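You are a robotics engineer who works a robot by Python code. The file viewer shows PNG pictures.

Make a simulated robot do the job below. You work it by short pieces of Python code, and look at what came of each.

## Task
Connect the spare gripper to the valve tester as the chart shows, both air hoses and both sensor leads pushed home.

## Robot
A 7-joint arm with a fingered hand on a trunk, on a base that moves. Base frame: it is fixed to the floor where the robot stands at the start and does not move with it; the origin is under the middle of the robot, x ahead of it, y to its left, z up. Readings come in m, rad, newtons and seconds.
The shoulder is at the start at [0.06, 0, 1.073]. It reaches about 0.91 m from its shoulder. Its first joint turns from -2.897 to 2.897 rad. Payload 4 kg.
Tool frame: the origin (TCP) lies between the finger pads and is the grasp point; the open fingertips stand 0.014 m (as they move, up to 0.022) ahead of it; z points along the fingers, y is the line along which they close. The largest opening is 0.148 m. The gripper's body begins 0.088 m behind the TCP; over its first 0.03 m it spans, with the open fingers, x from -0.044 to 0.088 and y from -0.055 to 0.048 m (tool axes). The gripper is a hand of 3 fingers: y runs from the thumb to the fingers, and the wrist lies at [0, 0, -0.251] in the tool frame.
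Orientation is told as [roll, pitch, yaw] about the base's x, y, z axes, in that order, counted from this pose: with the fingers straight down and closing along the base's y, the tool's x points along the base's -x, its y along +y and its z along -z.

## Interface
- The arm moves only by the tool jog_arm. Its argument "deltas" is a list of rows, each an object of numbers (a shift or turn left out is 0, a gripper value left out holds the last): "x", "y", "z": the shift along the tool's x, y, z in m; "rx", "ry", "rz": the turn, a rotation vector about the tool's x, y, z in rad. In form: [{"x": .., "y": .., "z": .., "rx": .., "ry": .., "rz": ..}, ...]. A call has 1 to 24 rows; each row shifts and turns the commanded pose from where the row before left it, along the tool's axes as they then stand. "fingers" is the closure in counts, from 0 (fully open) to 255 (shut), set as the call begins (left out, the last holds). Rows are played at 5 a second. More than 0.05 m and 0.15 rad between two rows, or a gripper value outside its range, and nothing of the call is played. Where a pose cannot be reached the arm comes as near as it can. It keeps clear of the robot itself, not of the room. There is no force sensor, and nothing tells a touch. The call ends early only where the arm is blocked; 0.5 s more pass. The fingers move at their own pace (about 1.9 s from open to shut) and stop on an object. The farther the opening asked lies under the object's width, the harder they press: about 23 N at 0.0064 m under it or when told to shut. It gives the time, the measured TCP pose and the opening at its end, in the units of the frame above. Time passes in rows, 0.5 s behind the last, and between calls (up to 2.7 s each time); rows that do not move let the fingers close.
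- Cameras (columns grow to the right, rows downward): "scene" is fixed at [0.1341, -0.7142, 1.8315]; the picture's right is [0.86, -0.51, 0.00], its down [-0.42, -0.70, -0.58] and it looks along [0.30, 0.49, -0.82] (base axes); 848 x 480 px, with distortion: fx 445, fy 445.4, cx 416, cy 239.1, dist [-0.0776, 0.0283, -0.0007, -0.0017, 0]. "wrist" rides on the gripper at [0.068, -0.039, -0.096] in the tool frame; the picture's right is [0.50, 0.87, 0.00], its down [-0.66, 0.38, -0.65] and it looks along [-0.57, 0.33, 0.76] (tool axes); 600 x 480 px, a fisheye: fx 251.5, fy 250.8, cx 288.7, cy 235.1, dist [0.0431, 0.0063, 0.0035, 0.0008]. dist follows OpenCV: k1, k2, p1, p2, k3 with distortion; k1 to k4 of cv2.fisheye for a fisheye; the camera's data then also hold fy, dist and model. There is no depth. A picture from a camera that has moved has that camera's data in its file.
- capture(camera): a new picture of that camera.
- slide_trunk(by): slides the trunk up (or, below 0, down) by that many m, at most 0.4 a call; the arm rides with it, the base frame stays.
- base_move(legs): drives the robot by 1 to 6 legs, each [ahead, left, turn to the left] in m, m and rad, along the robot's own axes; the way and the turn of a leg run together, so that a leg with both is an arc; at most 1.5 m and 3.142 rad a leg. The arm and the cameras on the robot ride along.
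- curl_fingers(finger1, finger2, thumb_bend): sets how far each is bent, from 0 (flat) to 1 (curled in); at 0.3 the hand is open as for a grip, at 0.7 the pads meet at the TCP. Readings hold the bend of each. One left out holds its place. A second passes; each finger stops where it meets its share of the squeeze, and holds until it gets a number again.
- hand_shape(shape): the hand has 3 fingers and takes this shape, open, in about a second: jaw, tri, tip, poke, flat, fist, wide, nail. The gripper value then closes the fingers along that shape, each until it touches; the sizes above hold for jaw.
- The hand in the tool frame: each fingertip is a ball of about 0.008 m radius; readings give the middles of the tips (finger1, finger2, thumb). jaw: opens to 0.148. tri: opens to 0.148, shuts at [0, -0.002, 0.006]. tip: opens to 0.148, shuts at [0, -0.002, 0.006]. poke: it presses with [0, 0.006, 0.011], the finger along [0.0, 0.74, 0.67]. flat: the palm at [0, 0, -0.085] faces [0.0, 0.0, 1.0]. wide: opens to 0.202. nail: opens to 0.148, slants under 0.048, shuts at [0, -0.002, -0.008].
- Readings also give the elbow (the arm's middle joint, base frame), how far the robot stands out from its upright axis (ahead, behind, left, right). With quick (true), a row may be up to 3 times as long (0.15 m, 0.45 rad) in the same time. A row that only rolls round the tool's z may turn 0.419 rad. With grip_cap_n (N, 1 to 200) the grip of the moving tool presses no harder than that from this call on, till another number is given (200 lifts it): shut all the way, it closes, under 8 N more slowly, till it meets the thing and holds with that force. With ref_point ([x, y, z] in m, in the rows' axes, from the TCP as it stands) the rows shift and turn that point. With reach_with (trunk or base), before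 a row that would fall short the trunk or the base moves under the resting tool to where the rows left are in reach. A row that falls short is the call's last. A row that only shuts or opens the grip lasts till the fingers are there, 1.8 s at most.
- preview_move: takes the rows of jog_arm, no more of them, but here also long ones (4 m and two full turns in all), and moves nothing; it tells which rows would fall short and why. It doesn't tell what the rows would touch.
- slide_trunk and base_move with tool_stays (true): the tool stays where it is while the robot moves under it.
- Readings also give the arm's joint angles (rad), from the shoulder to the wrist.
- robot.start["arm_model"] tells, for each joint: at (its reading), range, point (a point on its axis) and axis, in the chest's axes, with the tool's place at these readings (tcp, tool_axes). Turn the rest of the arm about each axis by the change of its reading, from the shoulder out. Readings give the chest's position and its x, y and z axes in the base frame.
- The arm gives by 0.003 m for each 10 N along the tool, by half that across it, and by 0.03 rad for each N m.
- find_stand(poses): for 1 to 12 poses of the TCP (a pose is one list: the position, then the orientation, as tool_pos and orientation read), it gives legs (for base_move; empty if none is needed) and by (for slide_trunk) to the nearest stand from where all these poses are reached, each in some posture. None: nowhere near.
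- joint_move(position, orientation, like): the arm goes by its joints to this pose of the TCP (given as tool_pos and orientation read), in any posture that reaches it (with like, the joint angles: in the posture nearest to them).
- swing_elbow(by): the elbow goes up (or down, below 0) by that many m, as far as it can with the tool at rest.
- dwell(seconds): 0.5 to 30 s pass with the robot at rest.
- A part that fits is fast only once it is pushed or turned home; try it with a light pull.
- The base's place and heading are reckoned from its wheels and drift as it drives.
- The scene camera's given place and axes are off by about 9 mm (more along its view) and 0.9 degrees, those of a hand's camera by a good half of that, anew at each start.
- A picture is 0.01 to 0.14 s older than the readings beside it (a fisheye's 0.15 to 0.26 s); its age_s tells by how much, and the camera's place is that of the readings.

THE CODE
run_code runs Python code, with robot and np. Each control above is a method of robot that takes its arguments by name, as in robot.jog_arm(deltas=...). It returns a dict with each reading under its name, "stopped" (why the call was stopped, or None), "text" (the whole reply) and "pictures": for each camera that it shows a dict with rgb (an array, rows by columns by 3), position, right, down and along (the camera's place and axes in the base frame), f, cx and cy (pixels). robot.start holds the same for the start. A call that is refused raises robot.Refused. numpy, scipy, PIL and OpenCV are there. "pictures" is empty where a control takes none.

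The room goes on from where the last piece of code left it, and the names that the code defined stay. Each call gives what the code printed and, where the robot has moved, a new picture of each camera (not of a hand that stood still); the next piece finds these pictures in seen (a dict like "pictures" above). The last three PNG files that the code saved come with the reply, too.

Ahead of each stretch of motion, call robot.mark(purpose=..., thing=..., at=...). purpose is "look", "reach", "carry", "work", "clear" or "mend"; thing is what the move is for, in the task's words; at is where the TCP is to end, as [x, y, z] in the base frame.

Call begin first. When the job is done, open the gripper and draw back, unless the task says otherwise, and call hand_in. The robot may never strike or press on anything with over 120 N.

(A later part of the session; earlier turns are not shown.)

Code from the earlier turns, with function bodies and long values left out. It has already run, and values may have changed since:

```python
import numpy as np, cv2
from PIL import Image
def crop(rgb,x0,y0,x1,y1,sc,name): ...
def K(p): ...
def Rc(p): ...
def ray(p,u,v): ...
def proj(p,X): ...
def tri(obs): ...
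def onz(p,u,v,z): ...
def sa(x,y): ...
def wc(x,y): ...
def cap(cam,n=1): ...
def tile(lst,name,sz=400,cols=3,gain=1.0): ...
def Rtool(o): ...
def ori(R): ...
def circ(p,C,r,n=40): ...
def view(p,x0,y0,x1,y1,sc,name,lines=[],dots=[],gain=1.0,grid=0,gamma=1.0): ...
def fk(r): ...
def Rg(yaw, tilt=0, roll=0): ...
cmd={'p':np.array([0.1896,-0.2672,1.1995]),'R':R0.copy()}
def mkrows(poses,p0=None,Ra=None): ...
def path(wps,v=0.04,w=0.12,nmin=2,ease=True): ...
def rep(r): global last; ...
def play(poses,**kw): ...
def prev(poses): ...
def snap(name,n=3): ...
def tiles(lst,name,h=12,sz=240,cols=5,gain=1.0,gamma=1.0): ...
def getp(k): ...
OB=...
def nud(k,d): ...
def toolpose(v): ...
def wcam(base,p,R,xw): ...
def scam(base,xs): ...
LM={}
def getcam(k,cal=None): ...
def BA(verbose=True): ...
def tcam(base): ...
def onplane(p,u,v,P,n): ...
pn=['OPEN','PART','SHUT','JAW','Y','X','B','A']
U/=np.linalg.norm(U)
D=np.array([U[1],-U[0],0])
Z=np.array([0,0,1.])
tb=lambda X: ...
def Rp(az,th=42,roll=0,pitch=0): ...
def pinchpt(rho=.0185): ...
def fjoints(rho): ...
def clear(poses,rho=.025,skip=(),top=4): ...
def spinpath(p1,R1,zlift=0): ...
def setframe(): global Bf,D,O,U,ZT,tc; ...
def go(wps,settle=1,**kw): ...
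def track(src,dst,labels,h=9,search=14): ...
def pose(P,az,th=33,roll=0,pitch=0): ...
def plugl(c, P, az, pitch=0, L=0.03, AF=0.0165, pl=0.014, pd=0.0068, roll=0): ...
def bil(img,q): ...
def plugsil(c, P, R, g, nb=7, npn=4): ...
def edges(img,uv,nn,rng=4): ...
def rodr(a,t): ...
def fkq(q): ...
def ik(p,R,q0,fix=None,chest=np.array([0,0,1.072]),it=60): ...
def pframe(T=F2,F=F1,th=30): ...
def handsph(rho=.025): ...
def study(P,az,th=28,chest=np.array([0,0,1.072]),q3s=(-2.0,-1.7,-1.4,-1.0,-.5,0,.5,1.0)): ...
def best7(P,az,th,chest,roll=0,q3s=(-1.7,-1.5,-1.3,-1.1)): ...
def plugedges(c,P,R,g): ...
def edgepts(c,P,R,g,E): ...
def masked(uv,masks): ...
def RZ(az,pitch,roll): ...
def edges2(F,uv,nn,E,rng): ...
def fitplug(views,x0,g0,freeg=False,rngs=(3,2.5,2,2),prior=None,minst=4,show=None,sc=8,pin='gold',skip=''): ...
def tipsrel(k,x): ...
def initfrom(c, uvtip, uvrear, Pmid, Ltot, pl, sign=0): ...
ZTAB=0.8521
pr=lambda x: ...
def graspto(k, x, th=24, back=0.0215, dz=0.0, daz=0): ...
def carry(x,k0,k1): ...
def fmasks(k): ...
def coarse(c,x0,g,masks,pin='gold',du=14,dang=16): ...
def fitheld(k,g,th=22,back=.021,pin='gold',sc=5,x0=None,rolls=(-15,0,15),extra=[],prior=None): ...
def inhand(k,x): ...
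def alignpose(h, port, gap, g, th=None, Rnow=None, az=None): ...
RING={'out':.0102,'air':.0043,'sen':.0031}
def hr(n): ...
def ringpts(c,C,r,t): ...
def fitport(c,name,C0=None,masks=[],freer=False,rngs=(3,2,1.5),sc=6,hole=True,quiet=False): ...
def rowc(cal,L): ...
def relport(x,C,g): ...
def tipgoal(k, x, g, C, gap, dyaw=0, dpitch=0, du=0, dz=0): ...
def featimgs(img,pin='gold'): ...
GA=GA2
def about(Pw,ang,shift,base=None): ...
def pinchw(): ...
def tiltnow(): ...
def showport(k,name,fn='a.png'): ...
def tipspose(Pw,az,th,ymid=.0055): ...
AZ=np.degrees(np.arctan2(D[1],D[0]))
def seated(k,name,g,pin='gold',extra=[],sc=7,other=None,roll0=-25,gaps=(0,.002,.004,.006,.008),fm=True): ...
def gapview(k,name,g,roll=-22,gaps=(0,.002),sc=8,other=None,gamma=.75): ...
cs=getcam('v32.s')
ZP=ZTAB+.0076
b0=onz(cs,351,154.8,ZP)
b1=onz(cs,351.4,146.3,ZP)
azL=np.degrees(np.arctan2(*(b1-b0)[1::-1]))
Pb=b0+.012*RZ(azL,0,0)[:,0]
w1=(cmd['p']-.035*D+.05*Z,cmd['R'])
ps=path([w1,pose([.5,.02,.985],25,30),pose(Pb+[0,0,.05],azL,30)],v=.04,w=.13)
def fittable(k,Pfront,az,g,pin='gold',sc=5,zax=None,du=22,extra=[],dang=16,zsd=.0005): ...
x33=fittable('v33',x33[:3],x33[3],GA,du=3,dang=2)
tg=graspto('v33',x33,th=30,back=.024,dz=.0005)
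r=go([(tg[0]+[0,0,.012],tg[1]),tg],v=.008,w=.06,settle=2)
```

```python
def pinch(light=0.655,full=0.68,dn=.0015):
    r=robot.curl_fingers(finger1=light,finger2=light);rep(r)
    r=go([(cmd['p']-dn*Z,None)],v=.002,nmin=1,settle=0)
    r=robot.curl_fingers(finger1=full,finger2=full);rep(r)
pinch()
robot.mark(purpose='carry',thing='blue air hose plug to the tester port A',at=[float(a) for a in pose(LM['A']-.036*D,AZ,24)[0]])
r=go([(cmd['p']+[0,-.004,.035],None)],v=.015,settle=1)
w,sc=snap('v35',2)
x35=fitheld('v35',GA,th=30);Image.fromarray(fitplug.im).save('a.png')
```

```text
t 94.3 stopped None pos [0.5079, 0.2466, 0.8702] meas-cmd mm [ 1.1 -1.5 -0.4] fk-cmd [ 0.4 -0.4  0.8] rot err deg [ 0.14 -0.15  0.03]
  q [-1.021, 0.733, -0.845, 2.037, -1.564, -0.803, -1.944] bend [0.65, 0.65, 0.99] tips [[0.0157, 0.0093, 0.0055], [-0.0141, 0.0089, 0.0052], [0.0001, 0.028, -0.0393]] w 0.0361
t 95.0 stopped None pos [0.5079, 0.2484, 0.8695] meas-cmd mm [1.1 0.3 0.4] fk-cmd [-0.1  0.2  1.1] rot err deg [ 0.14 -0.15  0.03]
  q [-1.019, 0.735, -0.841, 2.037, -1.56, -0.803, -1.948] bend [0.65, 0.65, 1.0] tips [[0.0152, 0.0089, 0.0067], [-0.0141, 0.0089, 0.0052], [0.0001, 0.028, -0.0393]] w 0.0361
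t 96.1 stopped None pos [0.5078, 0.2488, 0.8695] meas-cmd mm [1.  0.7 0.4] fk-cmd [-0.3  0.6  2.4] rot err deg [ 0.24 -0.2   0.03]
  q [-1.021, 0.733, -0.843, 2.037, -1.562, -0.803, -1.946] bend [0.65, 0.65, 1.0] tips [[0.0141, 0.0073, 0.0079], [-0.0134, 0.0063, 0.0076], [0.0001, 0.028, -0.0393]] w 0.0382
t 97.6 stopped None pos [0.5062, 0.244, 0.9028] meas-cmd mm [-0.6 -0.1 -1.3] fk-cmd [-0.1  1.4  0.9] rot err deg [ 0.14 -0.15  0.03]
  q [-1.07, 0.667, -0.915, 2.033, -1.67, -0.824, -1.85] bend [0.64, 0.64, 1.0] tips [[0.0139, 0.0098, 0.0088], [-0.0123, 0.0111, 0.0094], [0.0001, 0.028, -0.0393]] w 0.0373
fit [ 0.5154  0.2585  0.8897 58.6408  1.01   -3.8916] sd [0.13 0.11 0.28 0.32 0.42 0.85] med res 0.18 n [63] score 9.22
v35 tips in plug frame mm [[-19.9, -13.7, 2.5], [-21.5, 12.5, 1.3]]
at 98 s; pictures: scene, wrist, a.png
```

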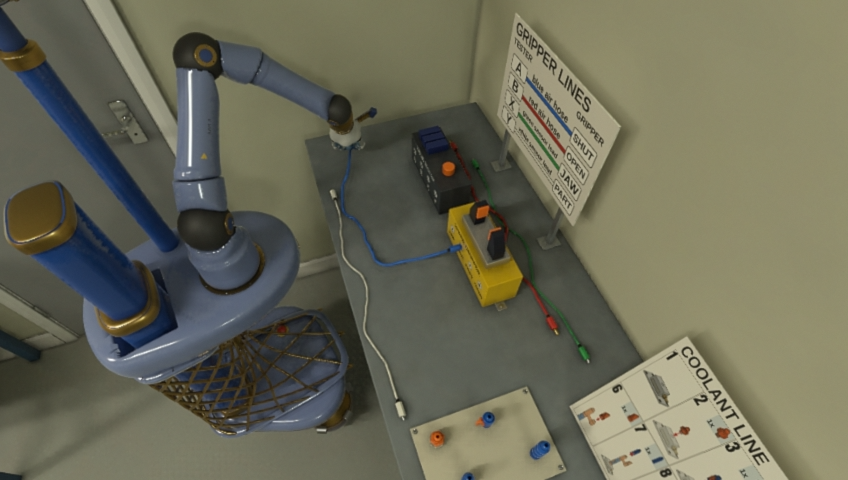

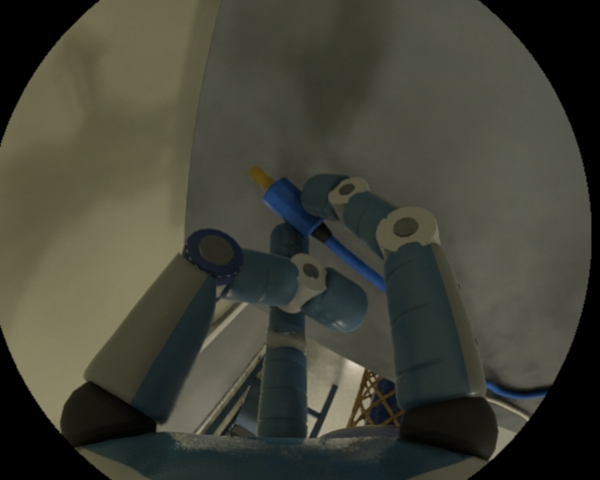

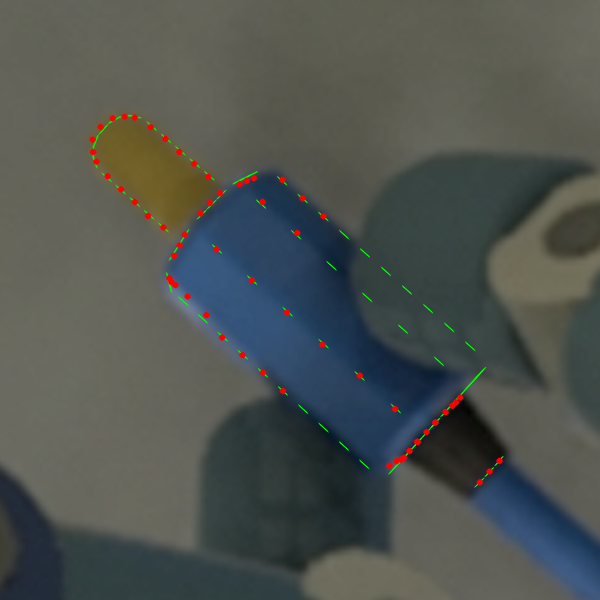

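```python
h=inhand('v35',x35)
tg=alignpose(h,LM['A'],.045,GA,th=30)
mid=pose([.535,.185,.91],22,30)
ps=path([mid,tg],v=.03,w=.11);clear(ps,rho=.018)
r=play(ps+[ps[-1]]*2)
w,sc=snap('v36',3)
x36=fitheld('v36',GA,x0=carry(x35,'v35','v36'),rolls=(-6,0,6));im=fitplug.im
c=getcam('v36.w');OB['v36.w']={}
for n in('X','B','A'):
    u,v=proj(c,LM[n]);print(n,u,v)
    if 8<v<470: OB['v36.w'][n]=fitport(c,n,freer=True,rngs=(4,2,1.2),sc=10)[1]
Image.fromarray(np.hstack([im,fitport.im])).save('a.png');relport(x36,LM['A'],GA)
```

```text
clear [('table', (0.0345, 'f22', 0)), ('tester', (0.0681, 'th0', 13)), ('valves', (0.0778, 'th0', 13)), ('button', (0.1211, 'cam', 13))]
t 100.9 stopped None pos [0.5734, 0.1215, 0.9236] meas-cmd mm [-0.4 -0.   1.3] fk-cmd [-0.4  1.   1.5] rot err deg [-0.12 -0.25 -0.05]
  q [-1.272, 0.901, -1.265, 1.977, -1.915, -0.602, -0.414] bend [0.64, 0.64, 1.0] tips [[0.0139, 0.0098, 0.0088], [-0.013, 0.0118, 0.0091], [0.0001, 0.028, -0.0393]] w 0.0373
fit [ 0.5892  0.1192  0.9089 -9.1681  1.6806 -0.3795] sd [0.08 0.16 0.28 0.38 0.47 0.9 ] med res 0.23 n [65] score 8.85
v36 tips in plug frame mm [[-20.5, -13.5, 2.4], [-21.2, 13.4, 1.2]]
X 307.208857645372 -67.81445582887429
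B 244.52021293388978 29.39252787601535
B px 245.47 29.29 C-LM (d,u,z) mm [-0.3  -0.27 -0.26] r [10.18  4.32] n [32, 32]
A 198.67305440912997 122.265430950387
A px 198.82 122.53 C-LM (d,u,z) mm [-0.13  0.1  -0.05] r [10.23  4.3 ] n [32, 32]
pin tip vs port (d,u,z) mm [-45.53   2.45   1.94] yaw off 3.6 pitch 1.7
at 101 s; pictures: scene, wrist, a.png
```

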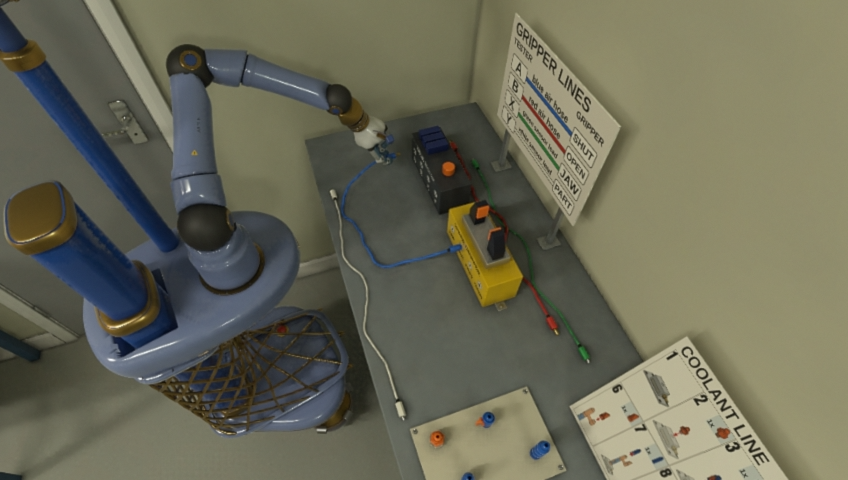

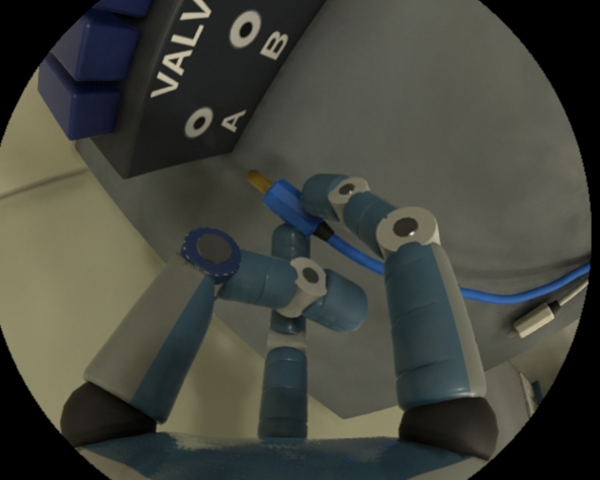

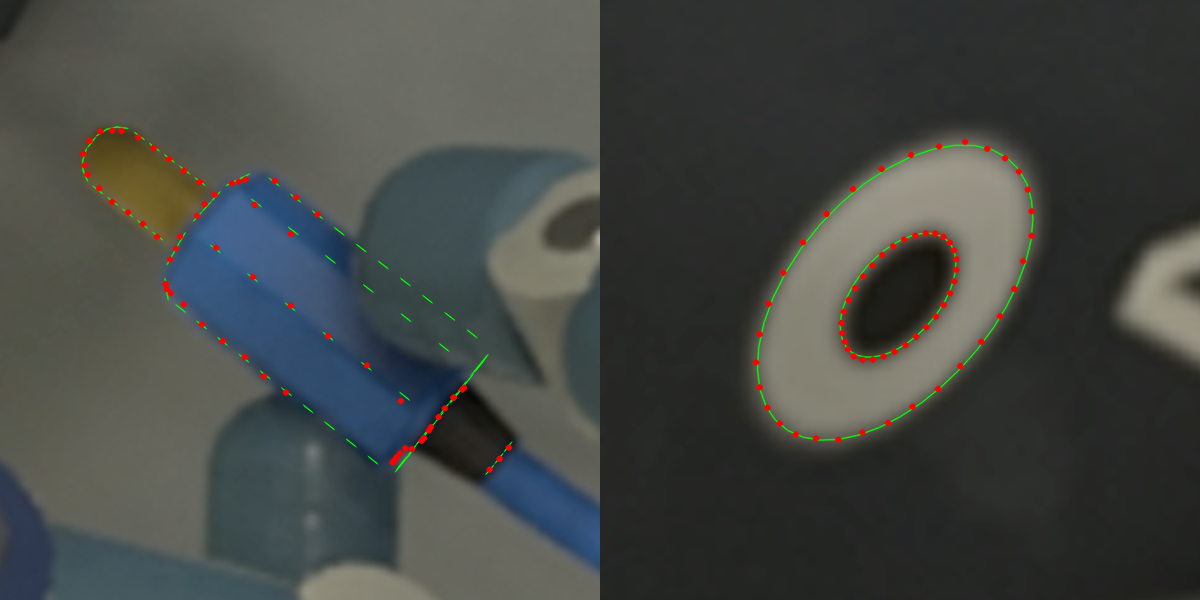

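```python
BA(False);setframe();AZ=np.degrees(np.arctan2(D[1],D[0]))
x36=fitheld('v36',GA,x0=x36,rolls=(0,))
tg=tipgoal('v36',x36,GA,LM['A'],.006,dyaw=AZ-x36[3],dpitch=-x36[4])
r=go([tg],v=.015,w=.05,settle=2)
w,sc=snap('v37',3)
def check(k,kprev,xprev,name,g,pin='gold',tipmask=0,rolls=(0,)):
    c=getcam(k+'.w');x0=carry(xprev,kprev,k);tp=x0[:3]+g[2]*RZ(*x0[3:])[:,0]
    ex=[(*proj(c,tp),tipmask)] if tipmask else []
    x=fitheld(k,g,x0=x0,rolls=rolls,pin=pin,extra=ex);im=fitplug.im
    tp=x[:3]+(g[2]-.003)*RZ(*x[3:])[:,0];mk=[(*proj(c,tp),g[3]*1100+2),(*proj(c,x[:3]),17)]
    RING['out']=.0099 if name in pn[:4] else .0102
    C,uv=fitport(c,name,freer=True,rngs=(3,2,1.2),sc=10,masks=mk);C2,uv2=fitport(c,name,rngs=(3,2,1.2),sc=10,masks=mk)
    Image.fromarray(np.hstack([im,fitport.im])).save('a.png');OB.setdefault(k+'.w',{})[name]=uv
    print('ray-corrected:',end=' ');relport(x,C,g);print('size-depth:  ',end=' ');relport(x,C2,g);return x,C,C2
x37,C,C2=check('v37','v36',x36,'A',GA)
```

```text
cost 42.1 n 217 xw [-0.0064  0.0063  0.0046  0.003  -0.0036  0.0069] +- [0.0003 0.0003 0.0006 0.0012 0.0011 0.0011] 
xs [ 0.01    0.0005 -0.0038  0.0043 -0.0108 -0.0064] +- [0.006  0.0027 0.0034 0.0032 0.0053 0.0033]
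ZT 0.8526435989770501 az -12.730324677961816
fit [ 0.5894  0.1192  0.9088 -9.0101  1.7332 -0.4664] sd [0.08 0.16 0.28 0.37 0.47 0.91] med res 0.23 n [65] score 8.89
v36 tips in plug frame mm [[-20.6, -13.5, 2.4], [-21.2, 13.4, 1.2]]
t 102.4 stopped None pos [0.6121, 0.111, 0.9223] meas-cmd mm [ 0.  -1.2  0.8] fk-cmd [0.4 0.2 0.8] rot err deg [ 0.03 -0.12  0.29]
  q [-1.143, 0.988, -1.255, 1.801, -1.97, -0.716, -0.281] bend [0.64, 0.64, 1.0] tips [[0.0139, 0.0098, 0.0088], [-0.013, 0.0118, 0.0091], [0.0001, 0.028, -0.0393]] w 0.0372
fit [  0.6273   0.1087   0.9075 -12.0266   0.9652  -1.4441] sd [0.11 0.14 0.27 0.49 0.79 0.92] med res 0.21 n [59] score 9.12
v37 tips in plug frame mm [[-20.6, -13.4, 2.5], [-21.0, 13.5, 1.3]]
A px 240.15 168.17 C-LM (d,u,z) mm [-0.32  0.3   0.02] r [10.15  4.29] n [28, 32]
A px 240.15 168.17 C-LM (d,u,z) mm [-0.08  0.59 -0.5 ] r [10.2   4.25] n [28, 32]
ray-corrected: pin tip vs port (d,u,z) mm [-5.42 -0.34  0.18] yaw off 0.7 pitch 1.0
size-depth:   pin tip vs port (d,u,z) mm [-5.66 -0.63  0.69] yaw off 0.7 pitch 1.0
at 103 s; pictures: scene, wrist, a.png
```

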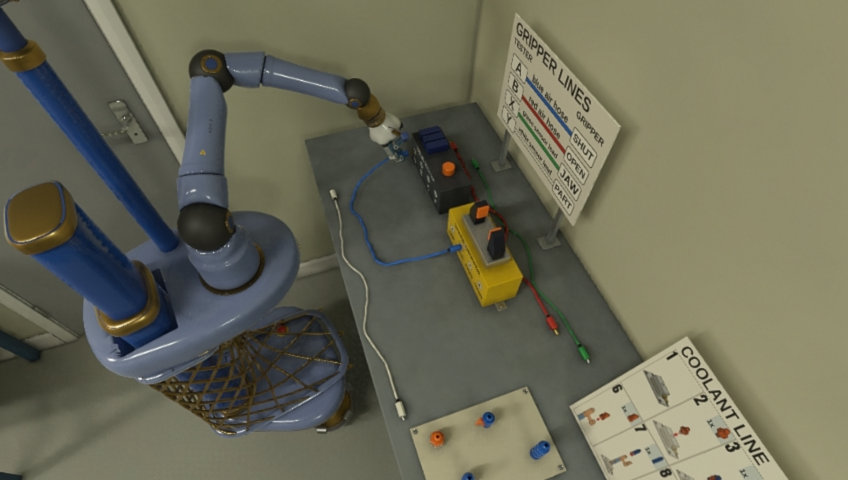

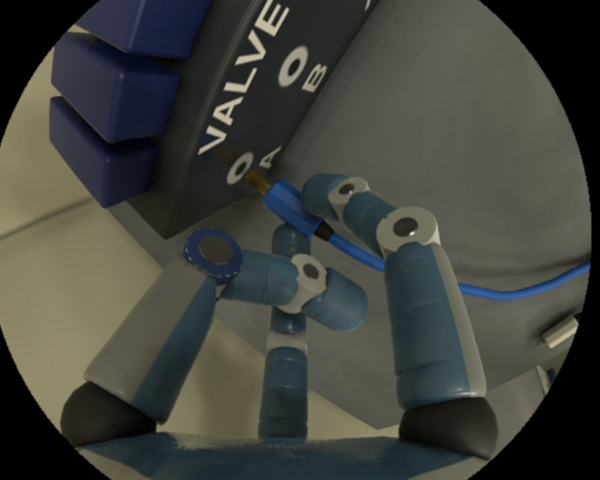

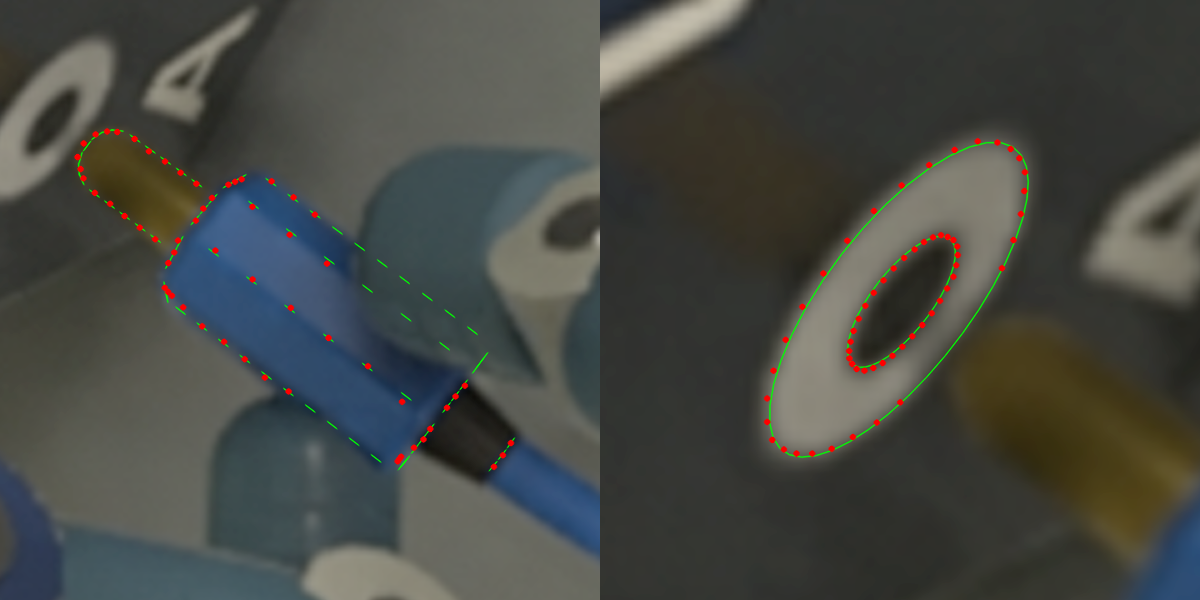

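```python
robot.mark(purpose='work',thing='push the blue air hose plug home in A',at=[float(a) for a in cmd['p']+.021*D])
r=go([(cmd['p']+.0095*D+.0003*U,None)],v=.003,settle=1)
w,sc=snap('v38',2)
view(w,190,130,350,270,7,'a.png',grid=10,gamma=.7)
```

```text
t 104.2 stopped None pos [0.6196, 0.1095, 0.9206] meas-cmd mm [-1.8 -0.9 -0.9] fk-cmd [-0.6  0.7  0.4] rot err deg [ 0.03 -0.12  0.24]
  q [-1.119, 1.0, -1.248, 1.77, -1.972, -0.724, -0.274] bend [0.64, 0.64, 0.99] tips [[0.0139, 0.0098, 0.0088], [-0.013, 0.0118, 0.0091], [0.0001, 0.028, -0.0393]] w 0.0378
at 104 s; pictures: scene, wrist, a.png
```

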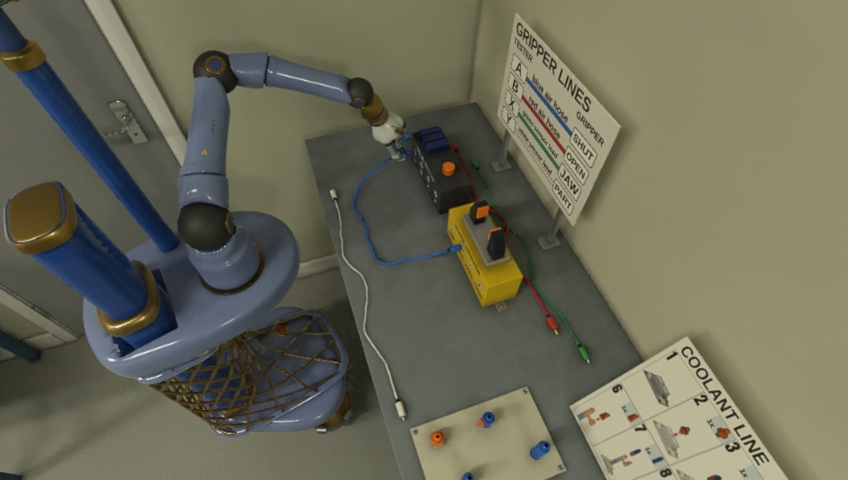

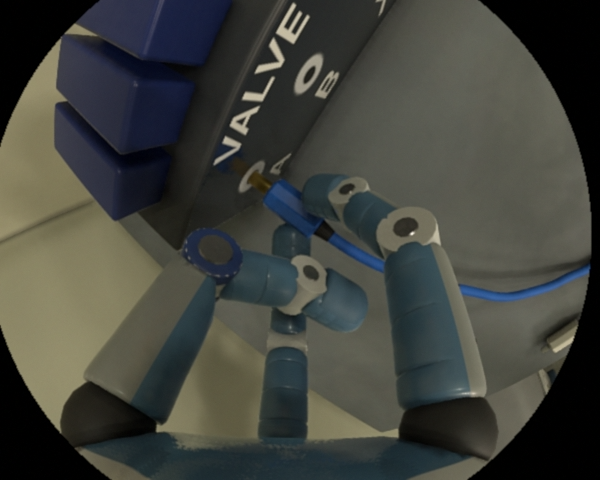

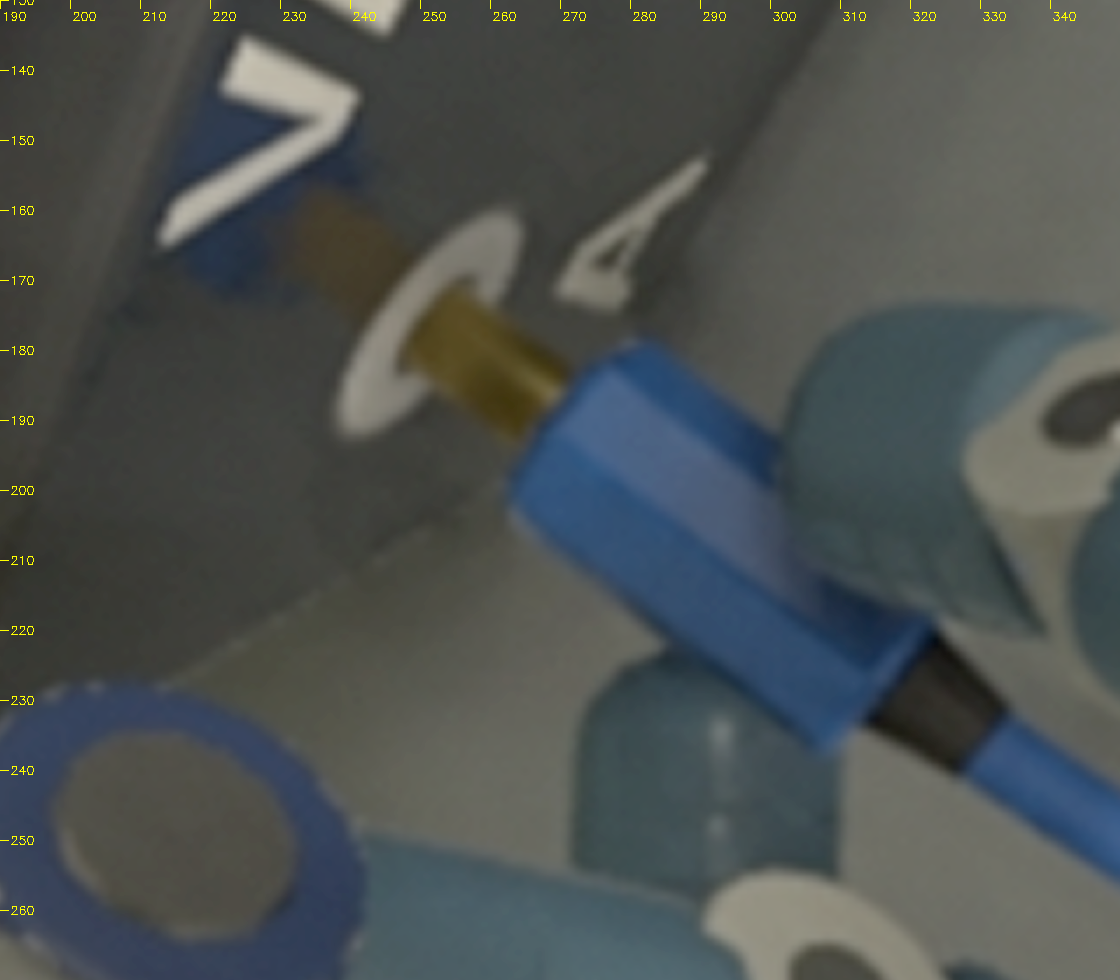

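```python
r=go([(cmd['p']+.015*D,None)],v=.004,settle=1)
w,sc=snap('v39',2)
RING['out']=.0102
Image.fromarray(gapview('v39','A',GA,roll=-2,gaps=(0,.004))).save('a.png')
```

```text
t 105.8 stopped None pos [0.6312, 0.1079, 0.9221] meas-cmd mm [-4.8  0.8  0.6] fk-cmd [-2.4  0.8  1.1] rot err deg [-0.05  0.25  0.35]
  q [-1.077, 1.018, -1.241, 1.714, -1.983, -0.75, -0.258] bend [0.62, 0.63, 1.0] tips [[0.0141, 0.0146, 0.0095], [-0.0127, 0.0157, 0.0082], [0.0001, 0.028, -0.0393]] w 0.0366
at 106 s; pictures: scene, wrist, a.png
```

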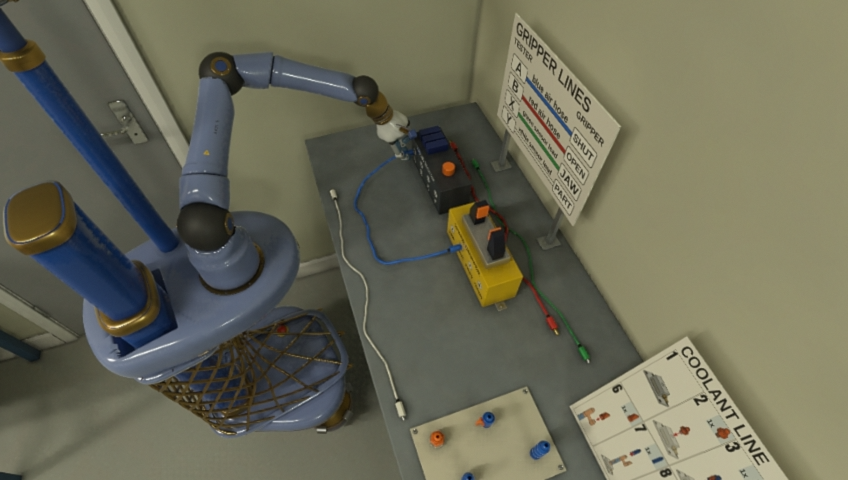

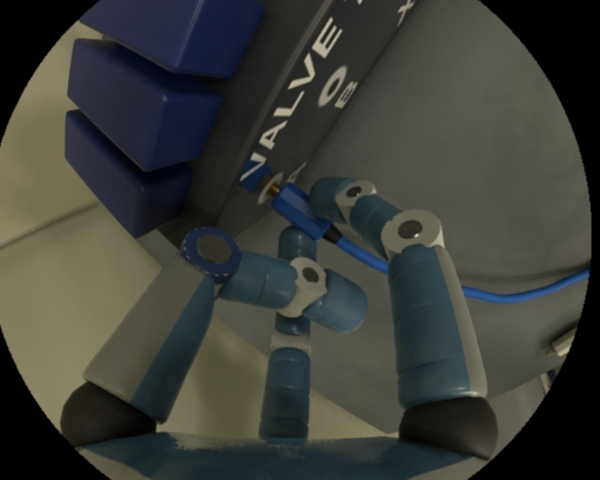

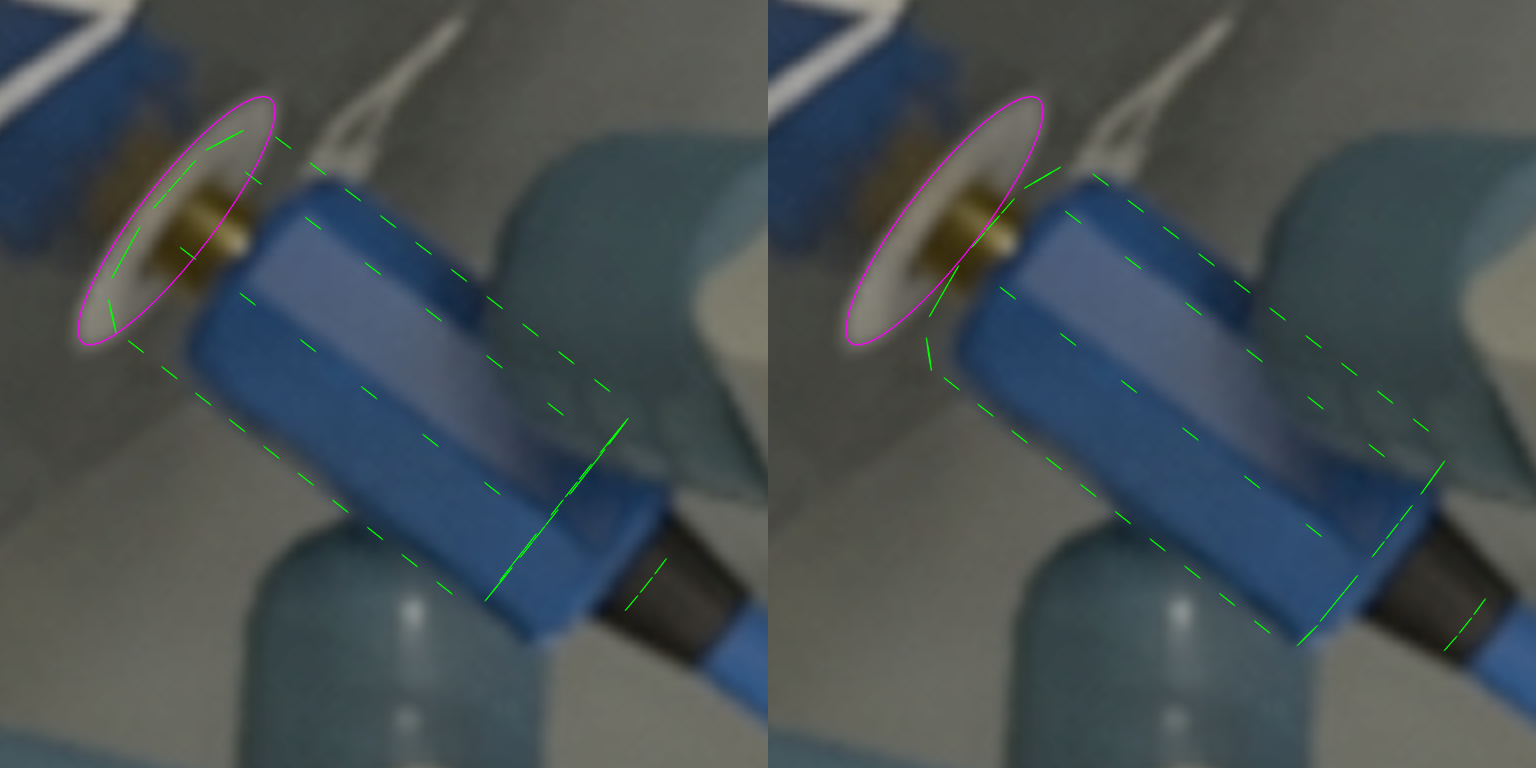

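```python
r=robot.curl_fingers(finger1=0.72,finger2=0.72);rep(r)
r=go([(cmd['p']+.006*D+.001*Z,None)],v=.003,settle=1)
w,sc=snap('v40',2)
Image.fromarray(gapview('v40','A',GA,roll=-2,gaps=(0,.004))).save('a.png')
```

```text
t 106.9 stopped None pos [0.6351, 0.1087, 0.9208] meas-cmd mm [-0.9  1.6 -0.7] fk-cmd [-2.1  1.1 -0.6] rot err deg [ 0.04 -0.07  0.35]
  q [-1.073, 1.019, -1.237, 1.71, -1.979, -0.747, -0.262] bend [0.68, 0.69, 1.0] tips [[0.0125, 0.001, 0.0059], [-0.0108, -0.0001, 0.0062], [0.0001, 0.028, -0.0393]] w 0.0382
t 108.6 stopped None pos [0.6378, 0.1067, 0.922] meas-cmd mm [-4.1  0.9 -0.5] fk-cmd [-3.2  1.9 -0.3] rot err deg [0.05 0.17 0.3 ]
  q [-1.065, 1.044, -1.255, 1.691, -1.958, -0.777, -0.267] bend [0.69, 0.69, 1.0] tips [[0.0122, -0.0012, 0.0054], [-0.0108, -0.0001, 0.0062], [-0.0001, 0.0279, -0.041]] w 0.0409
at 109 s; pictures: scene, wrist, a.png
```

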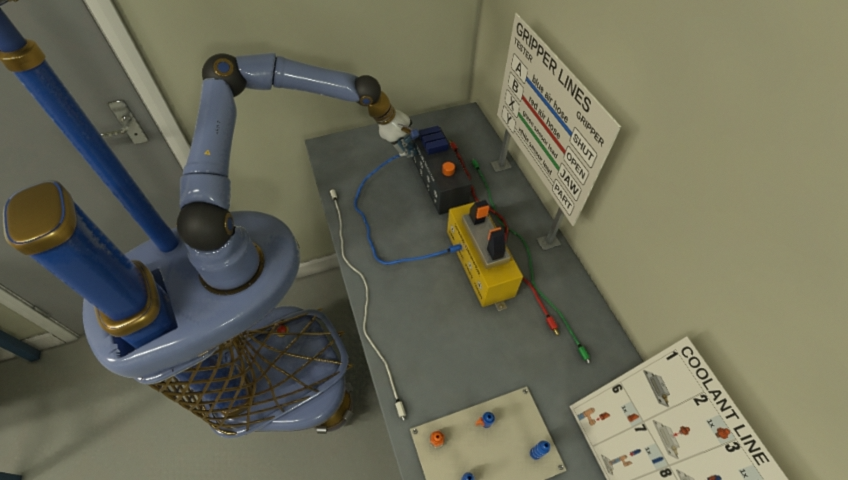

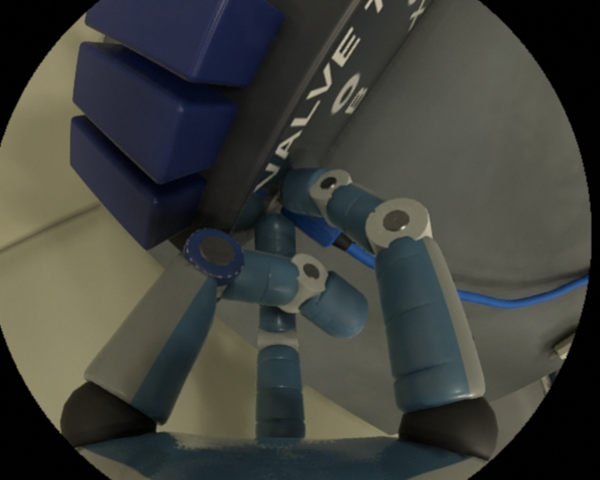

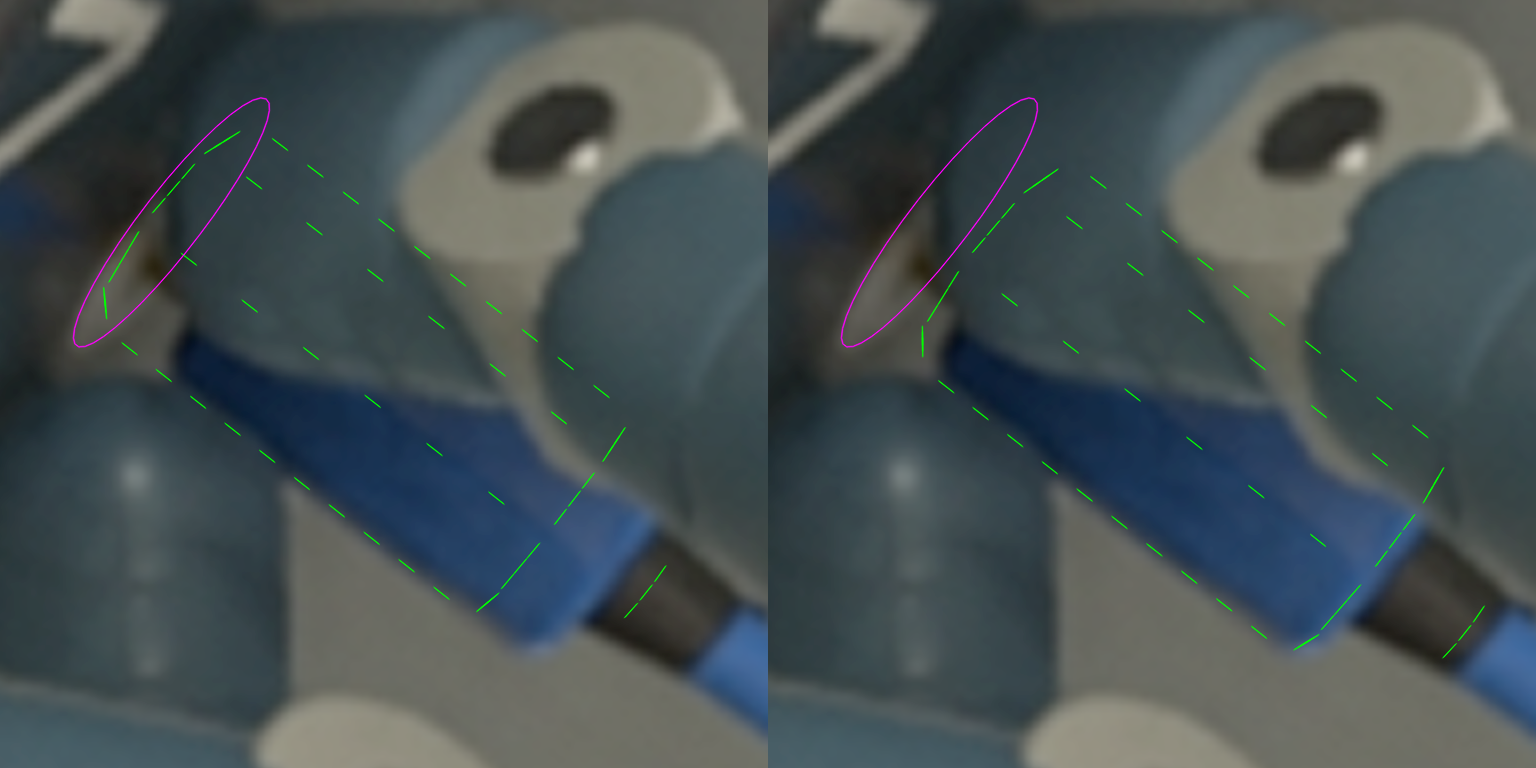

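```python
def behind(name,g,gap,th=35,zl=-.006,du=0.):
    r=robot.curl_fingers(finger1=0.61,finger2=0.61);rep(r)
    tg=tipspose(LM[name]-(gap+g[0]+.010)*D+zl*Z+du*U,AZ,th,ymid=.006)
    r=go([tg],v=.01,w=.06,settle=0)
    r=robot.curl_fingers(finger1=0.68,finger2=0.68);rep(r)
behind('A',GA,.0057,du=-.001)
w,sc=snap('v41',2)
x41=seated('v41','A',GA,roll0=-3,gaps=(.005,),sc=6);Image.fromarray(seated.im).save('b.png')
view(w,180,130,360,280,6,'a.png',grid=10,gamma=.7)
```

```text
t 109.9 stopped None pos [0.6409, 0.1067, 0.9227] meas-cmd mm [-1.   0.9  0.2] fk-cmd [-0.7 -0.4 -1.1] rot err deg [ 0.01 -0.18  0.24]
  q [-1.061, 1.045, -1.255, 1.688, -1.957, -0.771, -0.267] bend [0.61, 0.61, 1.0] tips [[0.0231, 0.0113, 0.0059], [-0.0219, 0.0121, 0.0058], [-0.0001, 0.0283, -0.0391]] w 0.0375
t 111.8 stopped None pos [0.6038, 0.1136, 0.9104] meas-cmd mm [-0.7  0.5  0.5] fk-cmd [-0.7  0.7 -0.4] rot err deg [-0.08  0.19 -0.09]
  q [-1.211, 0.956, -1.204, 1.946, -1.772, -0.494, -0.492] bend [0.61, 0.61, 1.0] tips [[0.0209, 0.0124, 0.0057], [-0.0212, 0.0123, 0.0069], [-0.0001, 0.0293, -0.0383]] w 0.037
t 113.0 stopped None pos [0.6038, 0.1135, 0.9104] meas-cmd mm [-0.7  0.4  0.5] fk-cmd [-0.5  1.4 -0.8] rot err deg [-0.08  0.19 -0.09]
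  q [-1.211, 0.958, -1.204, 1.944, -1.773, -0.496, -0.49] bend [0.68, 0.68, 1.0] tips [[0.011, 0.0063, 0.0058], [-0.0107, 0.0055, 0.006], [0.0003, 0.0285, -0.0389]] w 0.0368
view offset [-0.8 -0.2 -0.6] own ring [-0.6 -0.5 -0.6]
gap 3.3 mm yaw -3.4 pitch 7.1 roll 2 off 0.0 -0.2 score 7.1
v41 tips in plug frame mm [[-42.4, -14.1, 0.6], [-42.9, 7.6, 0.9]]
at 113 s; pictures: scene, wrist, b.png, a.png
```

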